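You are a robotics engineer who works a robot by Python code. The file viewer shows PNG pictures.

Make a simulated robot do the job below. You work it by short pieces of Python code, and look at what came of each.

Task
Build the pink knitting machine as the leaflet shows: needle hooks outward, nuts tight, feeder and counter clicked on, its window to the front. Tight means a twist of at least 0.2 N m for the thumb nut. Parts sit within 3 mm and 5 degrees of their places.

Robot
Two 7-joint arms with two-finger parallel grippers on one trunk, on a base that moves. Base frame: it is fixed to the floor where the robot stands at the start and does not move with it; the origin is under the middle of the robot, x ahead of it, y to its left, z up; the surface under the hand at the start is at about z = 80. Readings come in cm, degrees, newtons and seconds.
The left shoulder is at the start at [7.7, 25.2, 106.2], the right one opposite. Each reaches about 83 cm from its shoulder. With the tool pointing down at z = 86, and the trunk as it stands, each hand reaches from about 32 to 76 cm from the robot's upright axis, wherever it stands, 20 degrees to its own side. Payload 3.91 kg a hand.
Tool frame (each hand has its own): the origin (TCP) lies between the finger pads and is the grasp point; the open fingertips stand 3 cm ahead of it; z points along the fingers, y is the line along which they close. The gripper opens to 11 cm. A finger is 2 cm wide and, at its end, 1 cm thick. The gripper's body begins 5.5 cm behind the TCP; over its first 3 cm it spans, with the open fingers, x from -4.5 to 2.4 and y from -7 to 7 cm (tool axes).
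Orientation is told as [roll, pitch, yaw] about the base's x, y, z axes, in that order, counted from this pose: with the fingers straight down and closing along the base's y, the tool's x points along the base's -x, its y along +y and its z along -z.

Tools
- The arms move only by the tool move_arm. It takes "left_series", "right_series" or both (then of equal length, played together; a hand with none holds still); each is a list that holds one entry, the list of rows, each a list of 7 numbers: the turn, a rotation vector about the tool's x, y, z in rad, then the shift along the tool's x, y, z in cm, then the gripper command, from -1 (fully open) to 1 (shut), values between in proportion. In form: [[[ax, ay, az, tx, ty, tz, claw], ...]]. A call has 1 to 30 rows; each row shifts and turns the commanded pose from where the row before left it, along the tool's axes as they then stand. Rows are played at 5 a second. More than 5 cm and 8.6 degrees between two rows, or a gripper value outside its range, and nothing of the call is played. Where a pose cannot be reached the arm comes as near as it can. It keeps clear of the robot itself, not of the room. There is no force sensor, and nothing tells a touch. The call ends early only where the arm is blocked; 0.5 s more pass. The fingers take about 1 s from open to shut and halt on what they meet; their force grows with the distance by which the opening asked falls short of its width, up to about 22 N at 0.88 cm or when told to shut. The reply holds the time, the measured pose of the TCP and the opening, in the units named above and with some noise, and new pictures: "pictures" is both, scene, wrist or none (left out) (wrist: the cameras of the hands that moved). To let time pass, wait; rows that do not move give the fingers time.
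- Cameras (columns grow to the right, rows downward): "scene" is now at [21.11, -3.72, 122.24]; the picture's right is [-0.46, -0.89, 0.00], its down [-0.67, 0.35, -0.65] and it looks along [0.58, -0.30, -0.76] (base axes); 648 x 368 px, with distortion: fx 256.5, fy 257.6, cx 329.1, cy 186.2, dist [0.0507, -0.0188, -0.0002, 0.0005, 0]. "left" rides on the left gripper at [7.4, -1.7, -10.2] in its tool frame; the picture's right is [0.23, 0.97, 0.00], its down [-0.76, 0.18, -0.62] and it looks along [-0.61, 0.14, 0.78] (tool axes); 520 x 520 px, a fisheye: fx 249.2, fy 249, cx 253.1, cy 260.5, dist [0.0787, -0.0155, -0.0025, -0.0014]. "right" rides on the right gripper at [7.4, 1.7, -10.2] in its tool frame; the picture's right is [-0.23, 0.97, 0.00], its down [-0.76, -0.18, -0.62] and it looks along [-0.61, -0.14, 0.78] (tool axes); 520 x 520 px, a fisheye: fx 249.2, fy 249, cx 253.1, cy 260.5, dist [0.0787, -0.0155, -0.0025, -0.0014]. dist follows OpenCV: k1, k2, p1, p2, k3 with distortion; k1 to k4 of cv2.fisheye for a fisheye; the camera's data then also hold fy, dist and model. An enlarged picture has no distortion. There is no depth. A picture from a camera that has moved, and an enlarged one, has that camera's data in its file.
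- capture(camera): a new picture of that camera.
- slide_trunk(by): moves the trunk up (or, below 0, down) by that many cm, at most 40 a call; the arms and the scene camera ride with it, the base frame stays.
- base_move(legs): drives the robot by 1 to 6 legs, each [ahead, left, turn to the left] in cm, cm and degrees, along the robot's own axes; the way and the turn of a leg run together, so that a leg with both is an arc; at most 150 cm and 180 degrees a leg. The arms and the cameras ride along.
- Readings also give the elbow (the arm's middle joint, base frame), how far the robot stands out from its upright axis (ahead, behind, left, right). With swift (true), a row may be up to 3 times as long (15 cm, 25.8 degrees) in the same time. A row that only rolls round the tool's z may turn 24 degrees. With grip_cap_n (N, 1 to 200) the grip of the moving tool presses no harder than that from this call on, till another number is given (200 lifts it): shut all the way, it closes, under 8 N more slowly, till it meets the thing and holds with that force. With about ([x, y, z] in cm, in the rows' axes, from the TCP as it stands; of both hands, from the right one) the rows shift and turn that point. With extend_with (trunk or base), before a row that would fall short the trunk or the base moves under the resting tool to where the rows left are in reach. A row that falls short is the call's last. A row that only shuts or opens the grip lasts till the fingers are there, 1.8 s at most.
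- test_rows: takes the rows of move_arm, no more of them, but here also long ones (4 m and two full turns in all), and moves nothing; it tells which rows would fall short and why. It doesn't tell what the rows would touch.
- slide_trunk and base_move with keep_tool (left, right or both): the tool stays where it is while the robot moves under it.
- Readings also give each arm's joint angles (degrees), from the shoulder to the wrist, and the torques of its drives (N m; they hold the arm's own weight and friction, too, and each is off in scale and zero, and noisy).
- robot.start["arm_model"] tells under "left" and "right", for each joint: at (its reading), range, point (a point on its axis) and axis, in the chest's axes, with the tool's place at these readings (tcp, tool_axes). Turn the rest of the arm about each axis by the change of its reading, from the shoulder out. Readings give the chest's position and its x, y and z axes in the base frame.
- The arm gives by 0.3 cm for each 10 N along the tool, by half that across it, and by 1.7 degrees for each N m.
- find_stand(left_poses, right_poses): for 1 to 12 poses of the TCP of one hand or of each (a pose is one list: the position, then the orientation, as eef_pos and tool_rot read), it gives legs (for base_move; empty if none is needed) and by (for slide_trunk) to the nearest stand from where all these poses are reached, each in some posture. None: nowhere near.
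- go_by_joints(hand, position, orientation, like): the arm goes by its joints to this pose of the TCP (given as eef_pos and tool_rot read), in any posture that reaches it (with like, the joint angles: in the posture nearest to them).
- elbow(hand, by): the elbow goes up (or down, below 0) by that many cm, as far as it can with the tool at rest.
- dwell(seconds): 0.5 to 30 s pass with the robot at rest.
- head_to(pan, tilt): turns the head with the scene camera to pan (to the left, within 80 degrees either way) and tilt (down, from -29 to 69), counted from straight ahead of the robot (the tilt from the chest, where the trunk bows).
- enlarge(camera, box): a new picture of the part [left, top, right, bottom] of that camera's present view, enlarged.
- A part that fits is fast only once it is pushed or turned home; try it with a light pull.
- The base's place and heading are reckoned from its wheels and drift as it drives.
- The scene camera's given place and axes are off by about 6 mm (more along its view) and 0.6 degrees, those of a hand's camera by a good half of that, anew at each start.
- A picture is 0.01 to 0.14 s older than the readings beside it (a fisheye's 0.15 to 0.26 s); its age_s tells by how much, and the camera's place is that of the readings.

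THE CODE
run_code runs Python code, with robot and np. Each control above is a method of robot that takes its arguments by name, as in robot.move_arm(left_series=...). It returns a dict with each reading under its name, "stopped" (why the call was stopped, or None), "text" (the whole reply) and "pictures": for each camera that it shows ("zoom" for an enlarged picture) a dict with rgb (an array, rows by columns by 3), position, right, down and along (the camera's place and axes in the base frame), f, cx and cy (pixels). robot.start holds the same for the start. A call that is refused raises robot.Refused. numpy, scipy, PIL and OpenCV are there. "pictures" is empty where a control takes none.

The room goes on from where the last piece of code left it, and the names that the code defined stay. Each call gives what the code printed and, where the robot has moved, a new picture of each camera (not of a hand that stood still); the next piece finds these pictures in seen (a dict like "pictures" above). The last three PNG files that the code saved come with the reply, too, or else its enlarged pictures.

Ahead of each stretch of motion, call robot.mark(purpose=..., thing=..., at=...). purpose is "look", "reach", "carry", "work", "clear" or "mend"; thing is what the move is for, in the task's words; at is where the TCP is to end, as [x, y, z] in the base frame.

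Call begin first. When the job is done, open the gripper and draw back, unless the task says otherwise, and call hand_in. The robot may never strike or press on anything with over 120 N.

Request:
begin()

```text
The code runs in /workdir/runs/start0.
time: 0.0
left_eef_pos: [50.06, -0.77, 105.59]
left_tool_rot: [0.0, 0.0, 0.1]
left_grip_width: 11.01
left_joint angles: [146.6, 8.7, -91.4, 79.7, -66.6, 96.5, -107.9]
left_joint torques: [17.8, 1.99, 7.17, -3.55, 0.02, 0.07, 0.04]
left_elbow: [38.3, 27.43, 119.92]
right_eef_pos: [32.62, -28.5, 115.73]
right_tool_rot: [0.0, 0.1, 0.0]
right_grip_width: 11.0
right_joint angles: [32.9, 131.9, 36.9, 118.5, 143.8, -94.7, 45.2]
right_joint torques: [5.43, 10.02, 4.45, -3.94, 0.0, -0.02, 0.02]
right_elbow: [9.84, -48.69, 129.9]
trunk travel left (down, up): [-32.5, 18.9]
robot x, y, heading: [-0.06, 0.17, -0.3]
stands out: [54.7, 31.1, 33.5, 56.8]
chest position: [6.08, -0.07, 107.22]
chest axes: [[0.8457, 0.0, -0.5337], [0.0, 1.0, 0.0], [0.5337, 0.0, 0.8457]]
head pan, tilt: [-27.2, 49.3]
at 0 s; pictures: scene, right, left
```

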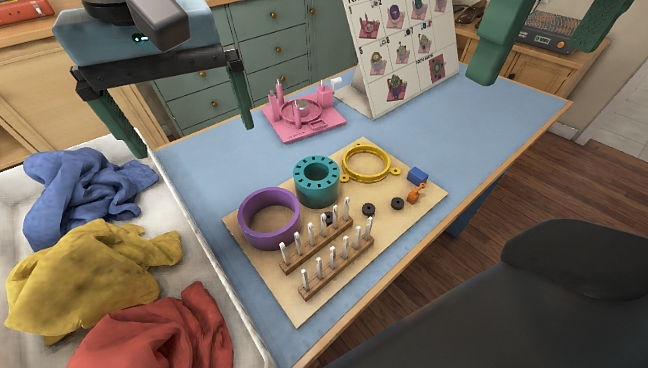

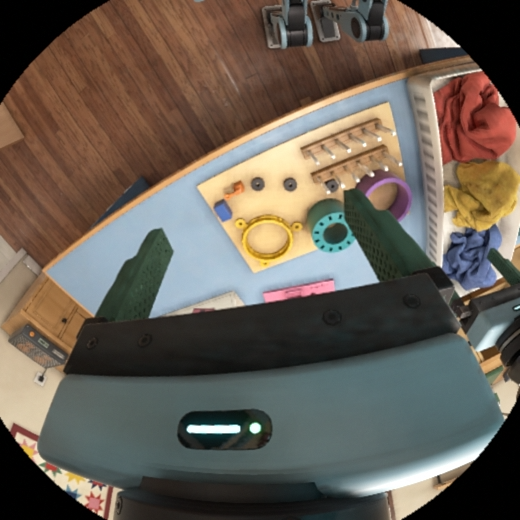

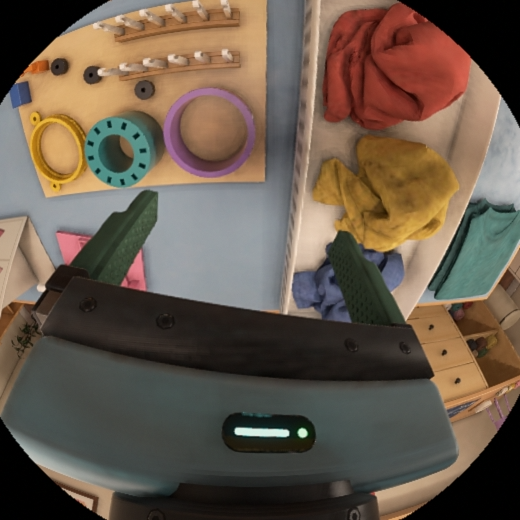

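```python
print(robot.start.keys())
print(robot.start['arm_model'])
for k,v in robot.start['pictures'].items():
    print(k,{a:b for a,b in v.items() if a!='rgb'})
r=robot.enlarge(camera='scene',box=[335,0,475,125])
print(r['text'])
r=robot.enlarge(camera='scene',box=[255,65,365,155])
r=robot.enlarge(camera='scene',box=[220,130,450,330])
```

```text
dict_keys(['stopped', 'text', 'time', 'left_eef_pos', 'left_tool_rot', 'left_grip_width', 'left_joint angles', 'left_joint torques', 'left_elbow', 'right_eef_pos', 'right_tool_rot', 'right_grip_width', 'right_joint angles', 'right_joint torques', 'right_elbow', 'trunk travel left (down, up)', 'robot x, y, heading', 'stands out', 'chest position', 'chest axes', 'head pan, tilt', 'pictures', 'arm_model'])
{'left': {'at': [146.64, 8.71, -91.39, 79.74, -66.62, 96.45, -107.86], 'range': [[-66.0, 170.0], [-23.0, 147.0], [-147.0, 147.0], [2.0, 144.0], [-164.0, 164.0], [-115.0, 115.0], [-172.0, 172.0]], 'point': [[2.0, 18.2, 0.0], [2.0, 25.2, 0.0], [7.43, 26.71, 8.24], [20.4, 27.28, 27.82], [23.9, 18.96, 32.73], [28.05, -0.79, 38.13], [30.99, -0.79, 33.48]], 'axis': [[0.0, -1.0, 0.0], [-0.8352, 0.0, 0.5499], [-0.5436, -0.1515, -0.8256], [0.833, 0.0239, -0.5528], [-0.1986, 0.9454, -0.2583], [0.8046, 0.3078, 0.5078], [-0.5337, 0.0001, 0.8457]], 'slides': [False, False, False, False, False, False, False], 'tcp': [38.19, -0.79, 22.06], 'tool_axes': [[-0.8457, -0.0011, -0.5337], [-0.0009, 1.0, -0.0007], [0.5337, -0.0001, -0.8457]]}, 'right': {'at': [32.94, 131.87, 36.88, 118.47, 143.78, -94.74, 45.18], 'range': [[-66.0, 170.0], [-23.0, 147.0], [-147.0, 147.0], [2.0, 144.0], [-164.0, 164.0], [-115.0, 115.0], [-172.0, 172.0]], 'point': [[2.0, -18.2, 0.0], [2.0, -25.2, 0.0], [-1.62, -32.63, 5.59], [-8.79, -48.78, 21.07], [-3.73, -43.22, 28.08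], [7.75, -28.45, 37.38], [10.69, -28.45, 32.73]], 'axis': [[0.0, -1.0, 0.0], [-0.8393, 0.0, -0.5437], [-0.3629, -0.7446, 0.5602], [-0.8275, 0.534, 0.1736], [0.5496, 0.7071, 0.4449], [0.5998, -0.7047, 0.379], [0.5341, 0.0, -0.8454]], 'slides': [False, False, False, False, False, False, False], 'tcp': [17.9, -28.45, 21.31], 'tool_axes': [[-0.8454, -0.0002, -0.5341], [-0.0001, 1.0, -0.0001], [0.5341, 0.0, -0.8454]]}}
scene {'position': array([ 21.11,  -3.72, 122.24]), 'right': array([-0.4565, -0.8897,  0.    ]), 'down': array([-0.6747,  0.3462, -0.6519]), 'along': array([ 0.58  , -0.2976, -0.7583]), 'f': 256.5, 'cx': 329.1, 'cy': 186.2, 'fy': 257.6, 'dist': array([ 0.0507, -0.0188, -0.0002,  0.0005,  0.    ]), 'model': 'radial', 'age_s': 0.108}
right {'position': array([ 24.96, -26.8 , 126.06]), 'right': array([2.271e-01, 9.739e-01, 7.000e-04]), 'down': array([ 0.7616, -0.178 ,  0.6232]), 'along': array([ 0.607 , -0.1411, -0.7821]), 'f': 249.2, 'cx': 253.1, 'cy': 260.5, 'fy': 249.0, 'dist': array([ 0.0787, -0.0155, -0.0025, -0.0014]), 'model': 'fisheye', 'age_s': 0.176}
left {'position': array([ 42.56,  -2.52, 115.65]), 'right': array([-2.268e-01,  9.740e-01,  1.000e-04]), 'down': array([0.7608, 0.1771, 0.6244]), 'along': array([ 0.608 ,  0.1417, -0.7811]), 'f': 249.2, 'cx': 253.1, 'cy': 260.5, 'fy': 249.0, 'dist': array([ 0.0787, -0.0155, -0.0025, -0.0014]), 'model': 'fisheye', 'age_s': 0.202}
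3.06 times; it has an f, cx and cy of its own
at 0 s; pictures: 002_zoom.png, 003_zoom.png, 004_zoom.png
```

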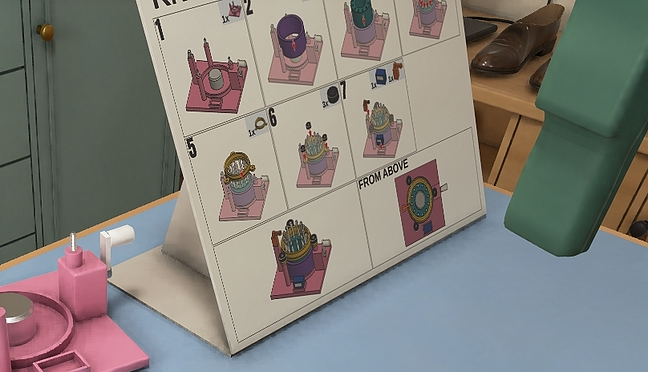

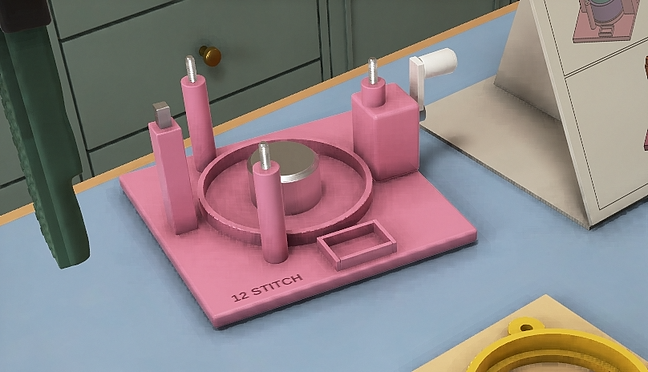

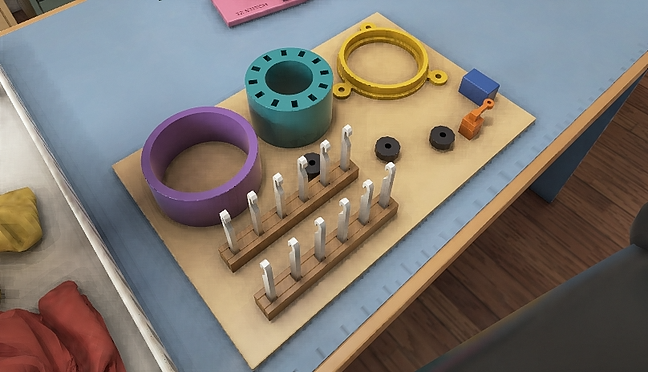

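```python
robot.mark(purpose='look',thing='leaflet',at=[32.6,-28.5,115.7])
r=robot.head_to(pan=-30,tilt=36)
print(r['text'])
```

```text
time: 1.1
left_eef_pos: [50.06, -0.77, 105.59]
left_tool_rot: [0.0, 0.0, 0.1]
left_grip_width: 11.01
left_joint angles: [146.6, 8.7, -91.4, 79.7, -66.6, 96.5, -107.9]
left_joint torques: [17.81, 1.97, 7.15, -3.43, 0.02, 0.03, 0.05]
left_elbow: [38.3, 27.43, 119.92]
right_eef_pos: [32.62, -28.5, 115.73]
right_tool_rot: [0.0, 0.1, 0.0]
right_grip_width: 11.0
right_joint angles: [32.9, 131.9, 36.9, 118.5, 143.8, -94.7, 45.2]
right_joint torques: [5.29, 9.99, 4.48, -3.88, -0.01, -0.04, 0.02]
right_elbow: [9.84, -48.69, 129.9]
trunk travel left (down, up): [-32.5, 18.9]
robot x, y, heading: [-0.06, 0.17, -0.3]
stands out: [54.7, 31.1, 33.5, 56.8]
chest position: [6.08, -0.07, 107.22]
chest axes: [[0.8457, 0.0, -0.5337], [0.0, 1.0, 0.0], [0.5337, 0.0, 0.8457]]
head pan, tilt: [-29.9, 36.0]
at 1 s; pictures: scene
```

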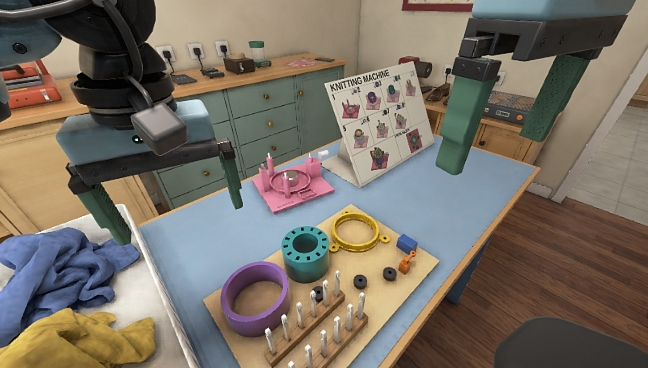

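```python
from PIL import Image
import cv2
def save(p,name,scale=1):
    im=Image.fromarray(p['rgb'] if isinstance(p,dict) else p)
    if scale!=1: im=im.resize((int(im.width*scale),int(im.height*scale)),Image.LANCZOS)
    im.save(name)
def zoom(cam,box):
    r=robot.enlarge(camera=cam,box=list(box))
    return r['pictures']['zoom']
a=zoom('scene',[322,62,432,124]);save(a,'a.png',2)
b=zoom('scene',[330,100,440,162]);save(b,'b.png',2)
c=zoom('scene',[340,125,450,187]);save(c,'c.png',2)
print({k:v for k,v in a.items() if k!='rgb'})
```

```text
{'position': array([ 21.86,  -4.6 , 124.26]), 'right': array([-0.4986, -0.8668,  0.    ]), 'down': array([-0.51  ,  0.2933, -0.8086]), 'along': array([ 0.7009, -0.4031, -0.5884]), 'f': 1526.5, 'cx': 41.9, 'cy': 732.2, 'age_s': 0.126}
at 1 s; pictures: a.png, b.png, c.png
```

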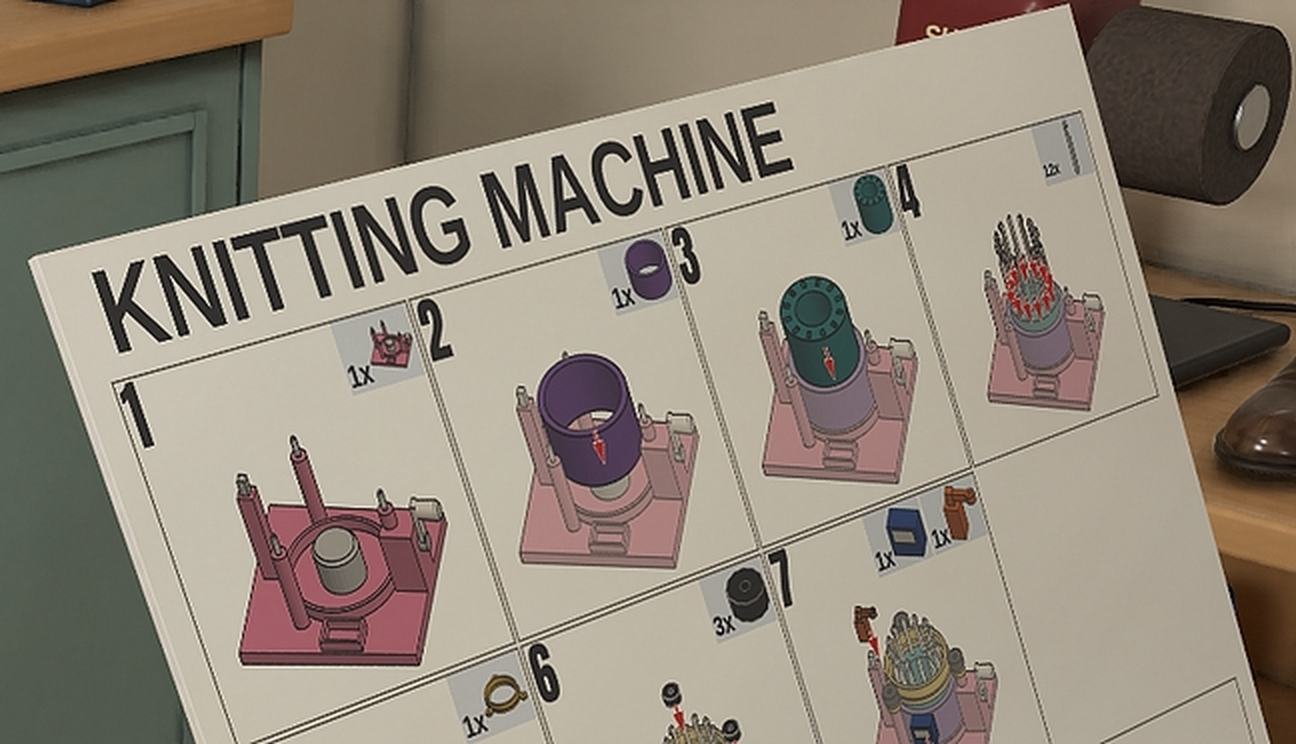

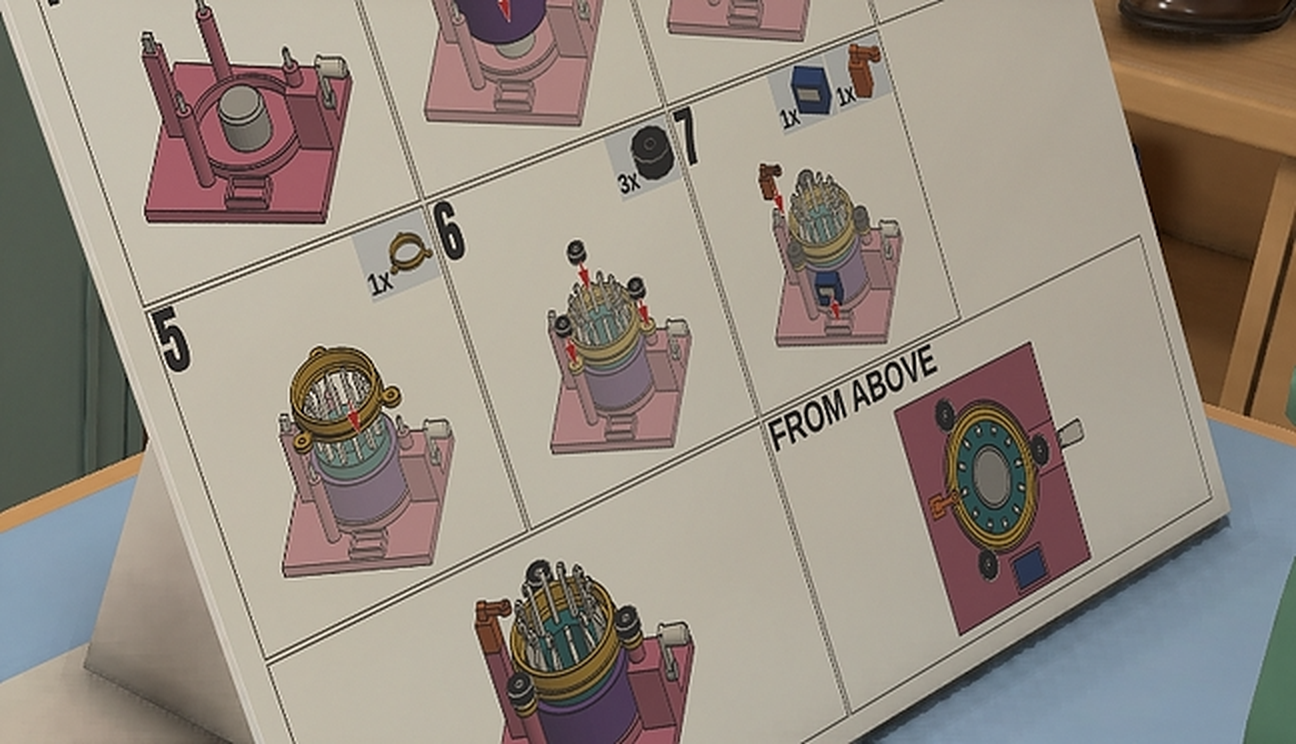

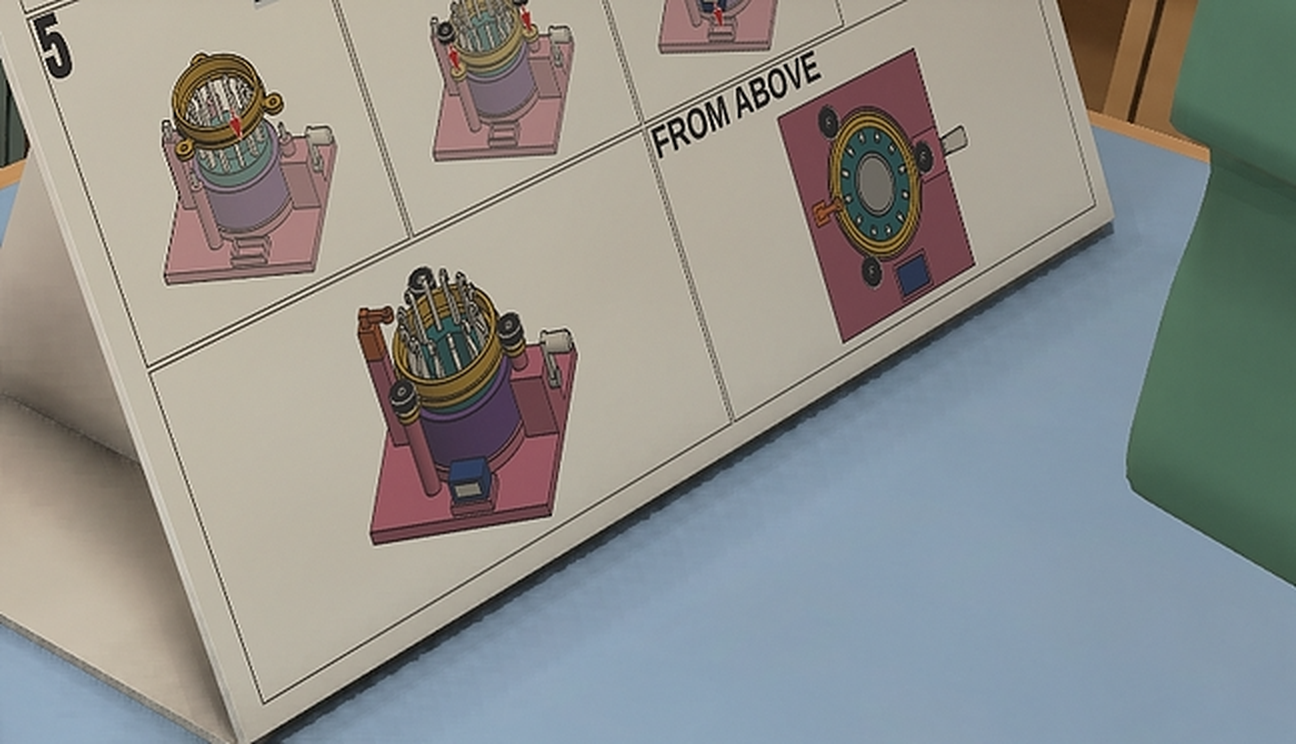

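```python
S1=zoom('scene',[245,140,355,220]);save(S1,'a.png',2)
S2=zoom('scene',[275,205,385,290]);save(S2,'b.png',2)
S3=zoom('scene',[345,225,455,300]);save(S3,'c.png',2)
for p in (S1,S2,S3): print(p['rgb'].shape,p['f'],p['cx'],p['cy'])
```

```text
(372, 648, 3) 1199.5 459.1 214.7
(372, 648, 3) 1136.4 320.0 -82.6
(372, 648, 3) 1287.8 -27.7 -191.6
at 1 s; pictures: a.png, b.png, c.png
```

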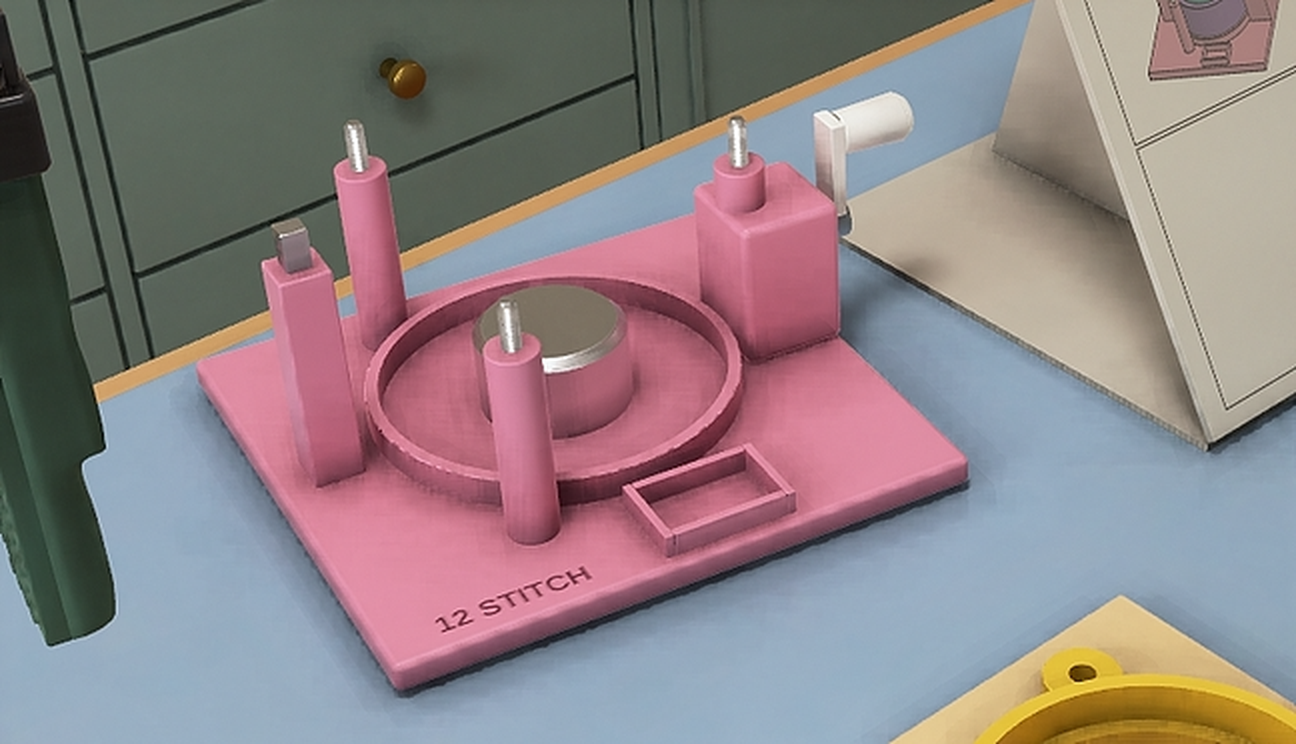

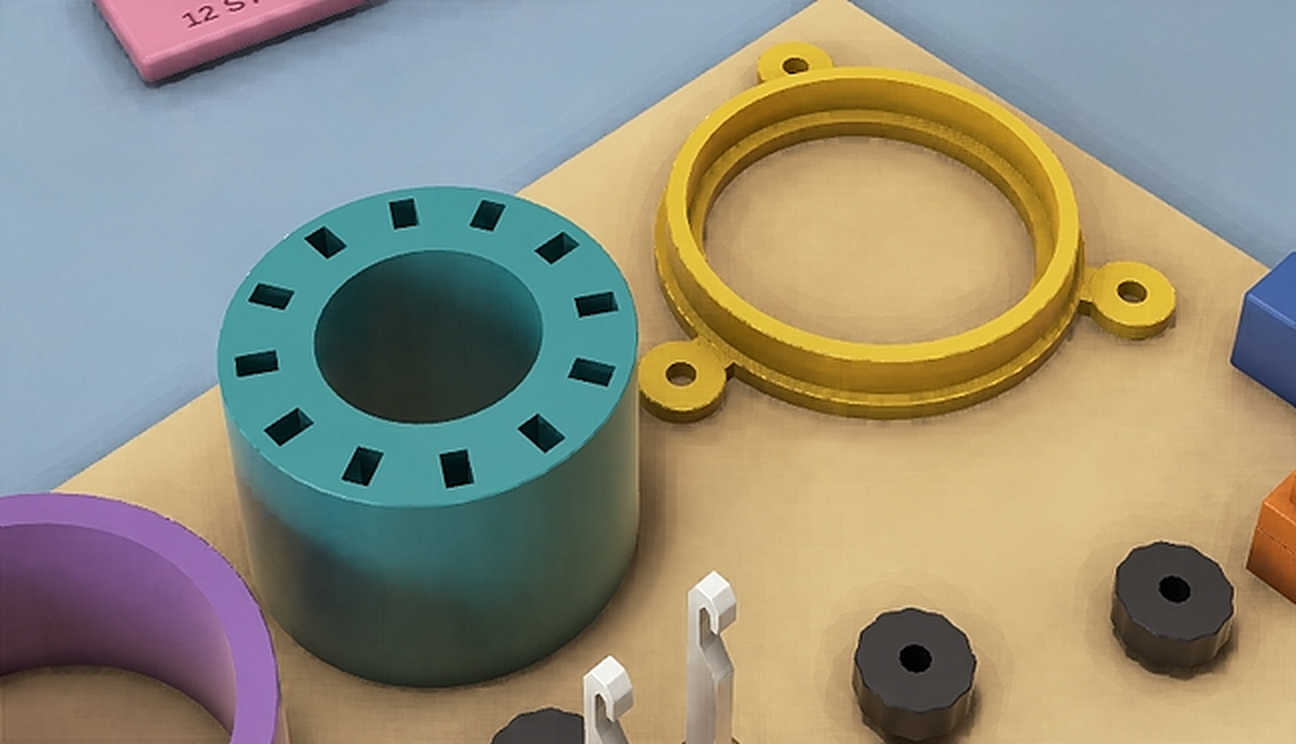

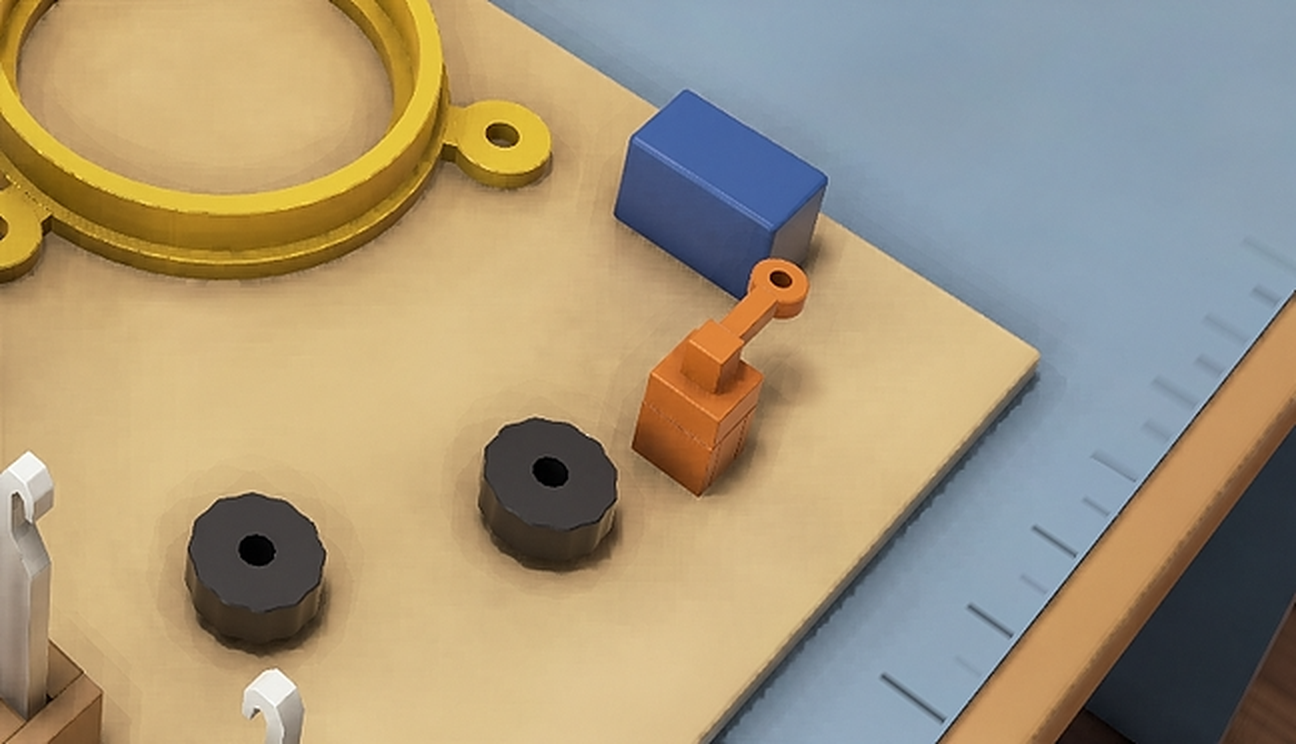

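```python
S4=zoom('scene',[258,262,378,368]);save(S4,'a.png',2)
L1=zoom('left',[80,0,270,200]);save(L1,'b.png',2)
R1=zoom('right',[200,130,360,290]);save(R1,'c.png',2)
for p in (S4,L1,R1): print({k:v for k,v in p.items() if k!='rgb'},p['rgb'].shape)
```

```text
{'position': array([ 21.86,  -4.6 , 124.26]), 'right': array([-0.4986, -0.8668,  0.    ]), 'down': array([-0.51  ,  0.2933, -0.8086]), 'along': array([ 0.7009, -0.4031, -0.5884]), 'f': 930.1, 'cx': 363.8, 'cy': -271.7, 'age_s': 0.126} (372, 648, 3)
{'position': array([ 42.56,  -2.52, 115.65]), 'right': array([-2.268e-01,  9.740e-01,  1.000e-04]), 'down': array([0.7608, 0.1771, 0.6244]), 'along': array([ 0.608 ,  0.1417, -0.7811]), 'f': 231.8, 'cx': 496.9, 'cy': 496.9, 'age_s': 0.221} (520, 520, 3)
{'position': array([ 24.96, -26.81, 126.06]), 'right': array([2.272e-01, 9.739e-01, 7.000e-04]), 'down': array([ 0.7615, -0.1781,  0.6232]), 'along': array([ 0.607 , -0.1411, -0.7821]), 'f': 720.7, 'cx': 167.7, 'cy': 429.8, 'age_s': 0.161} (520, 520, 3)
at 1 s; pictures: a.png, b.png, c.png
```

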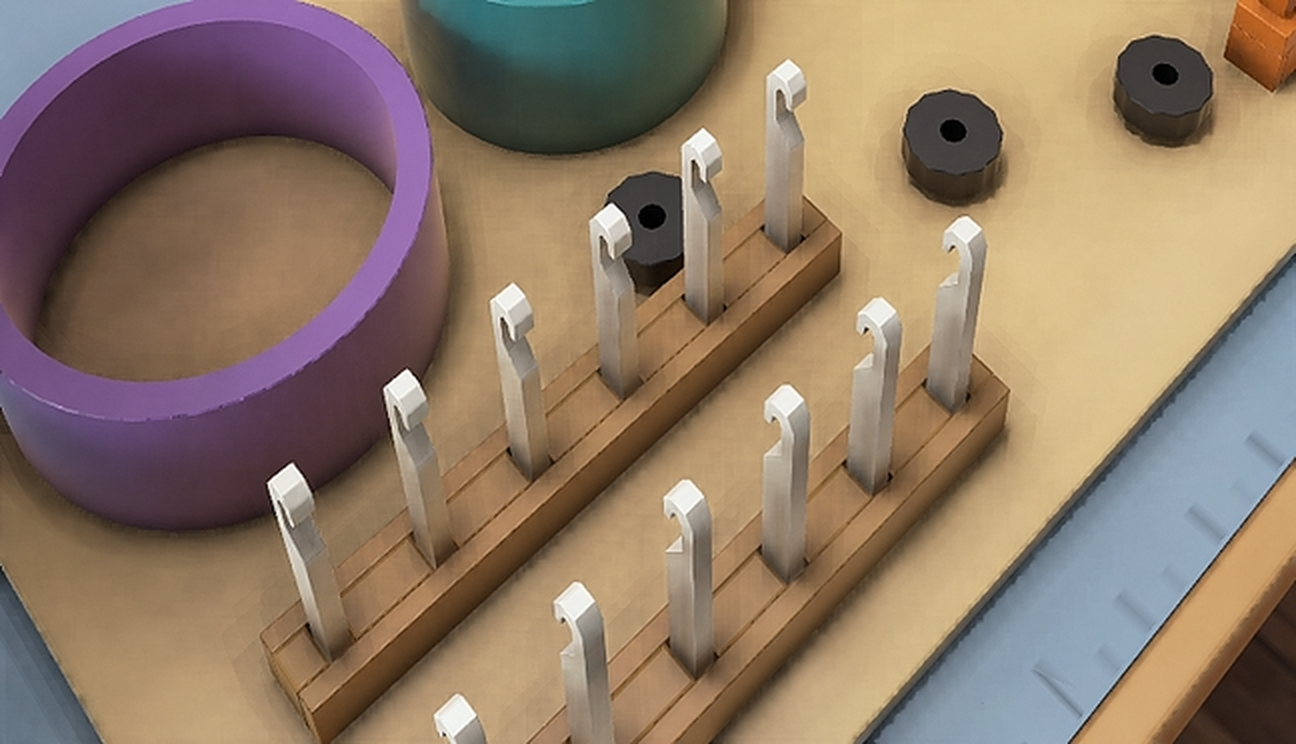

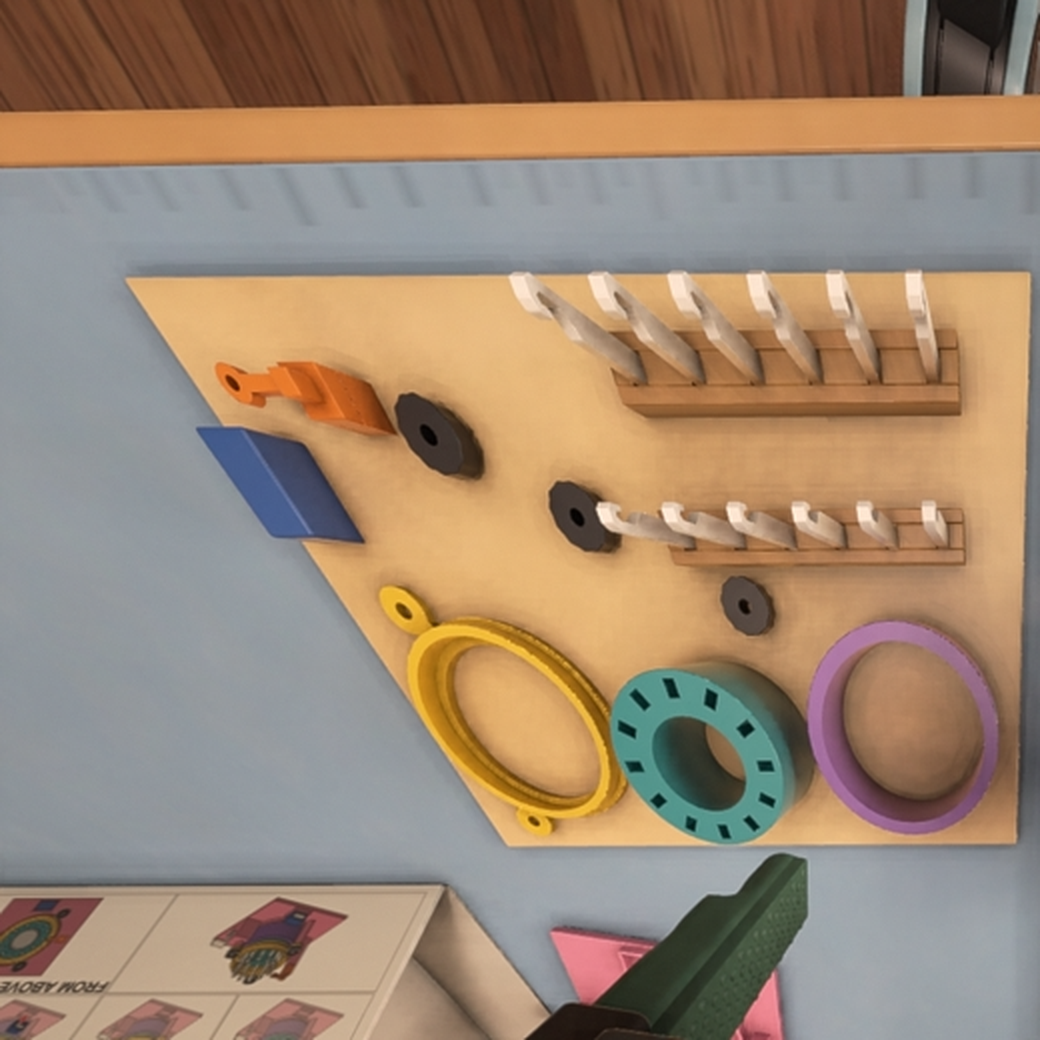

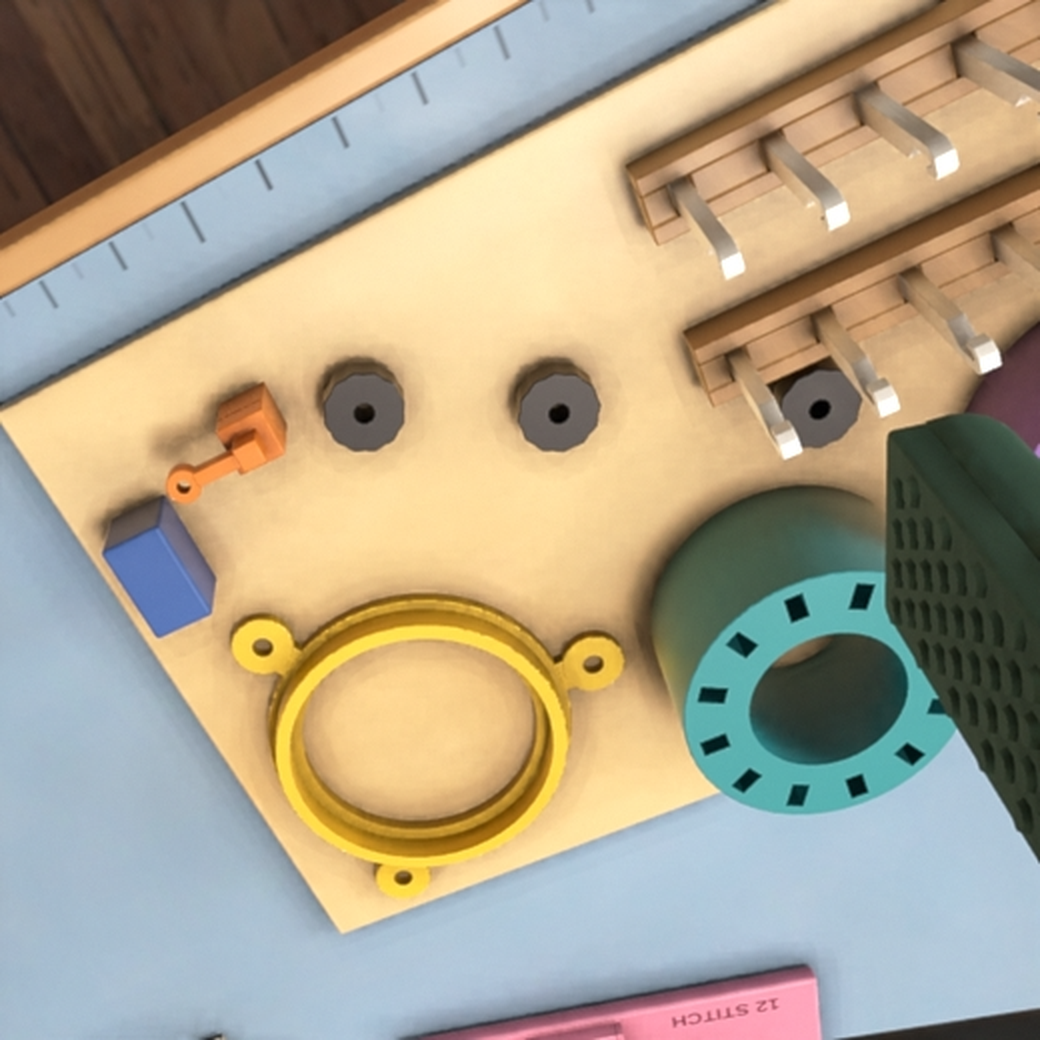

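```python
from scipy.spatial.transform import Rotation as Rot
from scipy.optimize import least_squares
np.set_printoptions(precision=3,suppress=True,linewidth=160)
def camR(p): 
    M=np.array([p['right'],p['down'],p['along']]).T
    u,s,vt=np.linalg.svd(M); return u@vt
def ray(p,uv,s=2):
    u=(uv[0]+.5)/s-.5; v=(uv[1]+.5)/s-.5
    x=(u-p['cx'])/p['f']; y=(v-p['cy'])/p.get('fy',p['f'])
    m=p.get('model')
    if m=='fisheye':
        x,y=cv2.fisheye.undistortPoints(np.array([[[x,y]]],float),np.eye(3),np.array(p['dist'],float))[0,0]
    elif m=='radial':
        x,y=cv2.undistortPoints(np.array([[[x,y]]],float),np.eye(3),np.array(p['dist'],float))[0,0]
    d=camR(p)@np.array([x,y,1.]); return np.array(p['position'],float),d/np.linalg.norm(d)
def proj(p,X,s=2):
    X=np.atleast_2d(np.array(X,float))
    c=(X-p['position'])@camR(p)
    m=p.get('model')
    x=c[:,0]/c[:,2];y=c[:,1]/c[:,2]
    if m=='fisheye':
        r=np.hypot(c[:,0],c[:,1]);th=np.arctan2(r,c[:,2]);k=p['dist']
        td=th*(1+k[0]*th**2+k[1]*th**4+k[2]*th**6+k[3]*th**8)
        x=td*c[:,0]/r;y=td*c[:,1]/r
    elif m=='radial':
        k=p['dist'];r2=x*x+y*y;g=1+k[0]*r2+k[1]*r2**2+k[4]*r2**3
        x,y=x*g+2*k[2]*x*y+k[3]*(r2+2*x*x),y*g+k[2]*(r2+2*y*y)+2*k[3]*x*y
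    u=x*p['f']+p['cx'];v=y*p.get('fy',p['f'])+p['cy']
    return (np.stack([u,v],1)+.5)*s-.5
def tri(obs,s=2):
    A=np.zeros((3,3));b=np.zeros(3);rs=[ray(p,uv,s) for p,uv in obs]
    for o,d in rs:
        M=np.eye(3)-np.outer(d,d);A+=M;b+=M@o
    X=np.linalg.solve(A,b)
    return X,np.array([np.linalg.norm(np.cross(X-o,d)) for o,d in rs])
def onz(p,uv,z,s=2):
    o,d=ray(p,uv,s);return o+d*(z-o[2])/d[2]
T={'earA':[(S2,(795,65)),(L1,(534,821)),(R1,(402,878))],
'earB':[(S2,(1131,291)),(L1,(404,610)),(R1,(262,647))],
'earC':[(S2,(681,373)),(R1,(593,662))],
'nut1':[(S2,(1174,588)),(L1,(429,433)),(R1,(364,412))],
'nut2':[(S2,(915,658)),(L1,(577,516)),(R1,(559,412))],
'nut3':[(S4,(651,215)),(L1,(744,606)),(R1,(819,408))],
'eye':[(S3,(780,279)),(L1,(232,384)),(R1,(183,487))],
'matfar':[(S1,(1123,596)),(L1,(508,846)),(R1,(342,933))],
'matnear':[(S3,(1039,354)),(L1,(126,278)),(R1,(-2,408))],
'n_far0':[(S4,(788,66)),(L1,(606,513)),(R1,(790,448))],
'n_near0':[(S4,(964,222)),(L1,(520,282)),(R1,(733,265))],
'basecorner':[(S1,(400,672)),(R1,(808,968))],
'cnt1':[(S3,(686,90)),(L1,(271,537)),(R1,(161,637))],
'cnt2':[(S3,(828,179)),(L1,(196,428)),(R1,(104,551))],
}
for k,o in T.items(): print(k,*tri(o))
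```

```text
earA [ 61.071 -32.395  81.504] [0.206 0.118 0.097]
earB [ 49.626 -35.058  81.577] [0.282 0.133 0.164]
earC [ 53.151 -23.831  81.299] [0.158 0.158]
nut1 [ 41.869 -29.653  82.462] [0.308 0.113 0.211]
nut2 [ 43.254 -23.794  82.482] [0.273 0.09  0.202]
nut3 [ 44.958 -15.969  82.554] [0.258 0.067 0.215]
eye [ 42.215 -35.474  84.249] [0.309 0.15  0.197]
matfar [ 63.875 -35.543  80.884] [0.167 0.123 0.052]
matnear [ 39.752 -41.172  80.96 ] [0.345 0.142 0.28 ]
n_far0 [ 42.802 -18.381  89.28 ] [0.268 0.095 0.2  ]
n_near0 [ 37.719 -19.552  89.382] [0.346 0.124 0.262]
basecorner [ 70.584 -16.639  80.901] [0.191 0.191]
cnt1 [ 47.412 -37.933  83.566] [0.248 0.16  0.147]
cnt2 [ 44.033 -38.766  83.516] [0.28  0.144 0.184]
at 1 s; pictures: none, as the robot has not moved
```

```python
def circ(P):
    P=np.array(P);A=np.c_[2*P[:,:2],np.ones(len(P))];b=(P[:,:2]**2).sum(1)
    s=np.linalg.lstsq(A,b,rcond=None)[0];r=np.sqrt(s[2]+s[0]**2+s[1]**2)
    return s[:2],r,np.hypot(*(P[:,:2]-s[:2]).T)-r
slS=[(403,213),(488,215),(557,247),(596,304),(592,372),(542,432),(456,469),(363,466),(289,426),(256,363),(271,296),(325,242)]
slL=[(671,688),(711,698),(746,728),(765,765),(767,799),(751,823),(724,831),(690,823),(658,800),(634,766),(626,728),(639,698)]
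for z in (86.5,87,87.5,88):
    print(z,circ([onz(S2,u,z) for u in slS])[:2],circ([onz(L1,u,z) for u in slL])[:2])
for n,u in dict(FL=(400,668),FR=(968,462),BL=(197,362)).items(): print(n,onz(S1,u,81.3))
for n,u in dict(p1=(534,527),p2=(381,338),feed=(332,468),ring_l=(364,410),ring_r=(745,365),cnt_a=(668,556),cnt_b=(795,512)).items(): print(n,onz(S1,u,81.3))
a=zoom('scene',[356,135,410,175]);save(a,'a.png',2)
b=zoom('scene',[372,100,426,160]);save(b,'b.png',2)
c=zoom('scene',[370,72,430,112]);save(c,'c.png',2)
```

```text
86.5 (array([ 53.218, -17.331]), np.float64(3.7142297468046674)) (array([ 52.634, -17.635]), np.float64(3.7948461476335913))
87 (array([ 52.803, -17.162]), np.float64(3.665047679182398)) (array([ 52.462, -17.376]), np.float64(3.7297544469878927))
87.5 (array([ 52.388, -16.994]), np.float64(3.6158656115605257)) (array([ 52.289, -17.116]), np.float64(3.6646627463423567))
88 (array([ 51.972, -16.825]), np.float64(3.5666835439387805)) (array([ 52.116, -16.857]), np.float64(3.5995710456969916))
FL [ 70.569 -16.59   81.3  ]
FR [ 70.89 -34.5   81.3 ]
BL [ 87.6   -16.047  81.3  ]
p1 [ 74.443 -22.049  81.3  ]
p2 [ 86.    -21.563  81.3  ]
feed [ 80.078 -17.926  81.3  ]
ring_l [ 82.455 -19.752  81.3  ]
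ring_r [ 78.798 -31.015  81.3  ]
cnt_a [ 71.312 -24.834  81.3  ]
cnt_b [ 71.314 -28.896  81.3  ]
at 1 s; pictures: a.png, b.png, c.png
```

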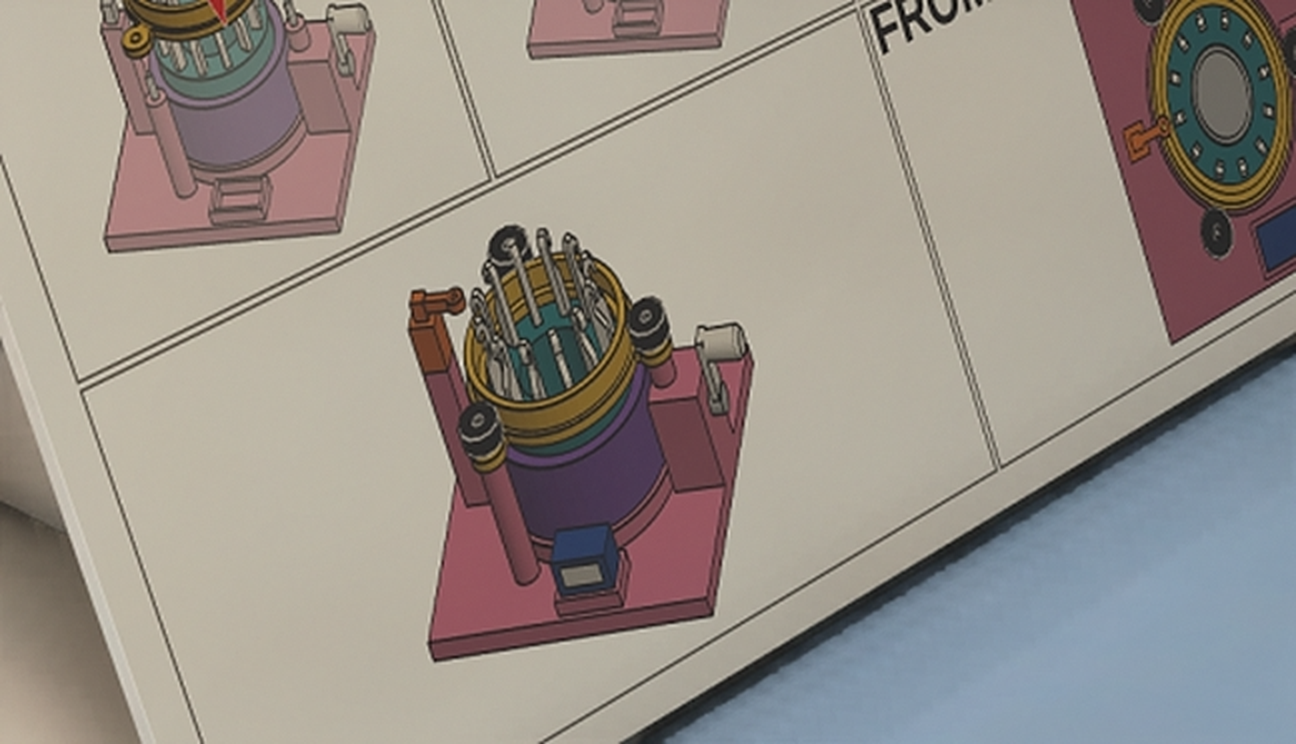

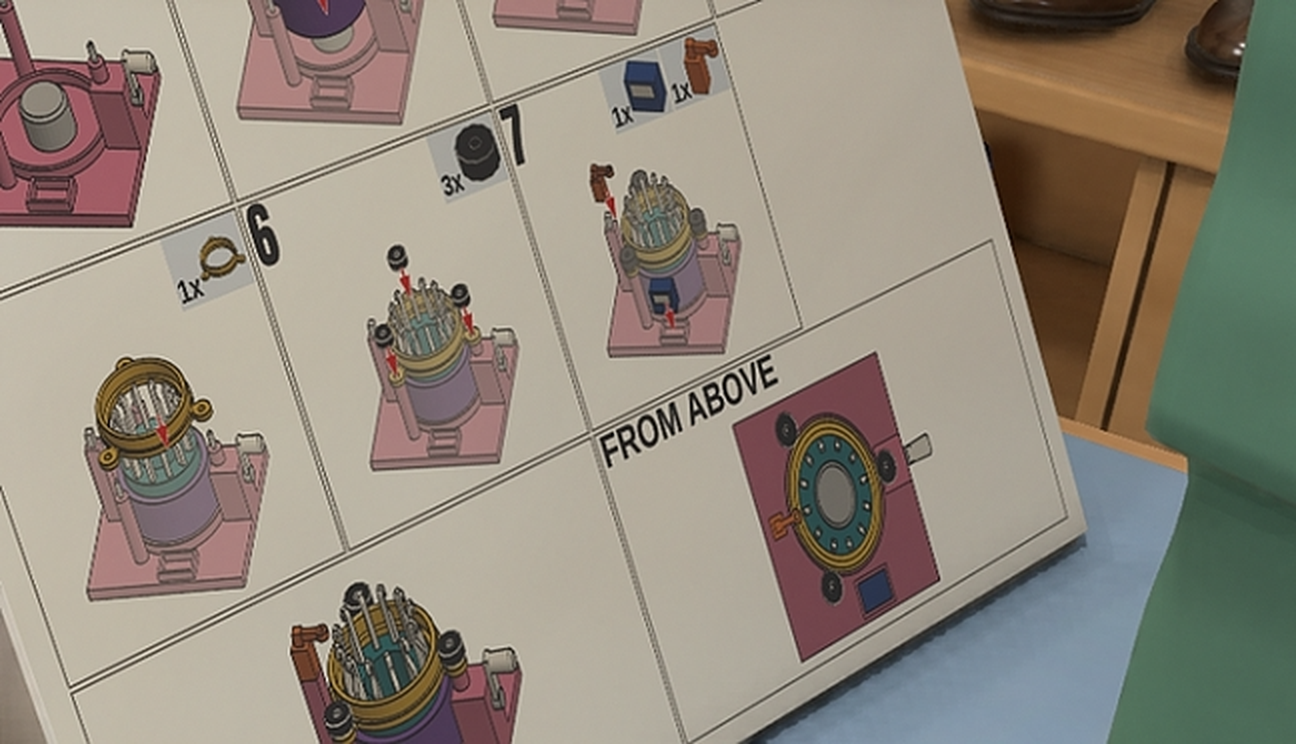

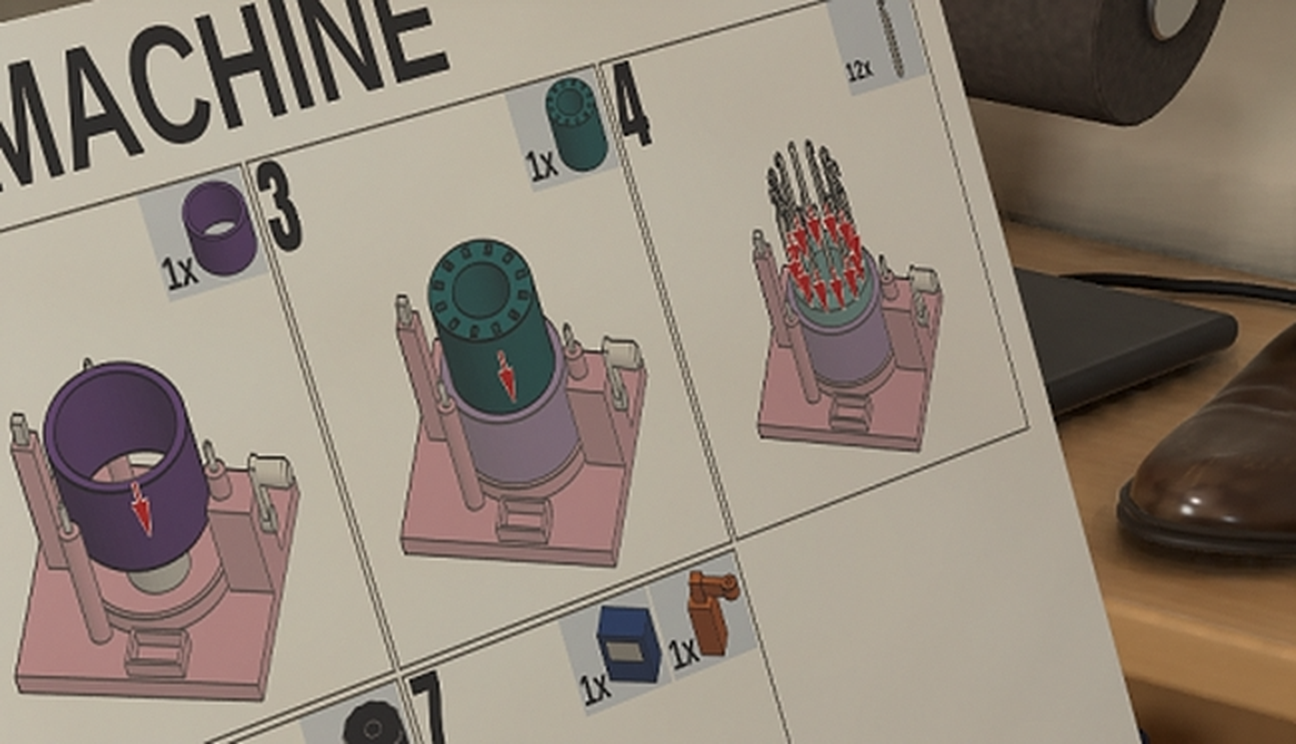

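```python
poses=[[80.3,-25.4,97,0,0,0],[86,-21.5,91,0,0,0],[84,-25.4,99,0,0,0],[77,-25.4,92,0,0,90],[80,-22,99,0,0,-90],[34.3,-5,90,0,0,13],[37.7,-19.5,97,0,0,13],[39.4,-3.8,90,0,0,13],[44,-38,83.5,0,0,13],[50,-5,86,0,0,13],[72.5,-27,85,0,0,0]]
for kw in ('right_poses','left_poses'):
    r=robot.find_stand(**{kw:poses}); print(kw,r['text'])
print(onz(L1,(915,278),89.3),onz(L1,(930,508),89.3))
for u in [(0,139),(1040,122)]: print('edge',onz(L1,(u[0],u[1]-26),80.4))
print(onz(L1,(1029,272),80.9),onz(L1,(1016,842),80.9))
po=[(893,621),(809,700),(925,833),(997,745),(850,800),(960,660),(830,645),(975,810)]
for z in (85.5,86,86.5):
    print(z,circ([onz(L1,u,z) for u in po]),circ([onz(S4,u,z) for u in [(433,160),(400,270),(300,372),(160,417),(30,397),(0,118),(130,22),(370,32)]]))
```

```text
right_poses legs: [[15.0, -52.5, 0.0], [0.0, 0.0, 60.0]]
by: 10.0
left_poses legs: [[22.5, -67.5, 0.0], [0.0, 0.0, -60.0]]
by: 10.0
[34.581 -7.026 89.3  ] [39.651 -5.807 89.3  ]
edge [ 36.26  -43.421  80.4  ]
edge [26.83  -4.387 80.4  ]
[30.786 -3.735 80.9  ] [54.805  2.029 80.9  ]
85.5 (array([48.878, -6.366]), np.float64(5.353767801015065), array([ 0.036,  0.076,  0.054, -0.009, -0.305, -0.285,  0.194,  0.214])) (array([49.398, -6.342]), np.float64(5.364096140790723), array([ 0.021,  0.   ,  0.005, -0.069,  0.044,  0.049, -0.071,  0.021]))
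86 (array([48.773, -6.302]), np.float64(5.264982265342819), array([ 0.035,  0.075,  0.053, -0.009, -0.3  , -0.281,  0.191,  0.211])) (array([49.043, -6.319]), np.float64(5.294899854144468), array([ 0.02 ,  0.   ,  0.005, -0.068,  0.043,  0.048, -0.07 ,  0.02 ]))
86.5 (array([48.668, -6.239]), np.float64(5.176196729671064), array([ 0.035,  0.074,  0.053, -0.009, -0.295, -0.276,  0.187,  0.207])) (array([48.687, -6.297]), np.float64(5.225703567499076), array([ 0.02 ,  0.   ,  0.005, -0.067,  0.042,  0.048, -0.069,  0.02 ]))
at 1 s; pictures: scene
```

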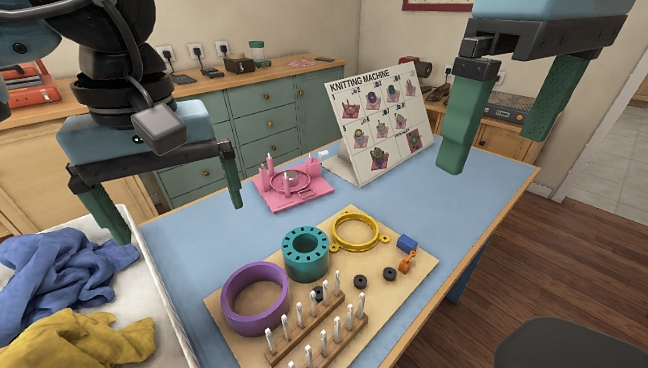

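```python
SC=seen['scene']
bl=onz(S1,(1209,446),80.4); print('leaflet bottom left',bl, 'back',onz(S1,(842,240),80.4))
br=onz(SC,(433,142),80.4,1); print('br',br)
e=(br-bl)/np.linalg.norm(br-bl);print(e)
for uv,q in (((323.5,84),bl),((413,62),br)):
    o,d=ray(SC,uv,1); t=((q-o)@e)/(d@e); print(o+d*t)
print('table corners',onz(SC,(541,168),80.4,1),onz(SC,(135,228),80.4,1))
R0=robot.start['pictures']['right']
a=zoom('right',[230,0,420,110]);save(a,'a.png',1.5)
b=zoom('scene',[440,240,648,368]);save(b,'b.png',1.5)
c=zoom('left',[200,0,360,120]);save(c,'c.png',1.5)
```

```text
leaflet bottom left [ 68.923 -41.98   80.4  ] back [ 85.198 -37.945  80.4  ]
br [ 79.007 -82.483  80.4  ]
[ 0.242 -0.97   0.   ]
[ 83.49  -38.354 106.025]
[ 92.776 -79.055 105.738]
table corners [ 49.409 -96.888  80.4  ] [82.382 12.867 80.4  ]
at 1 s; pictures: a.png, b.png, c.png
```

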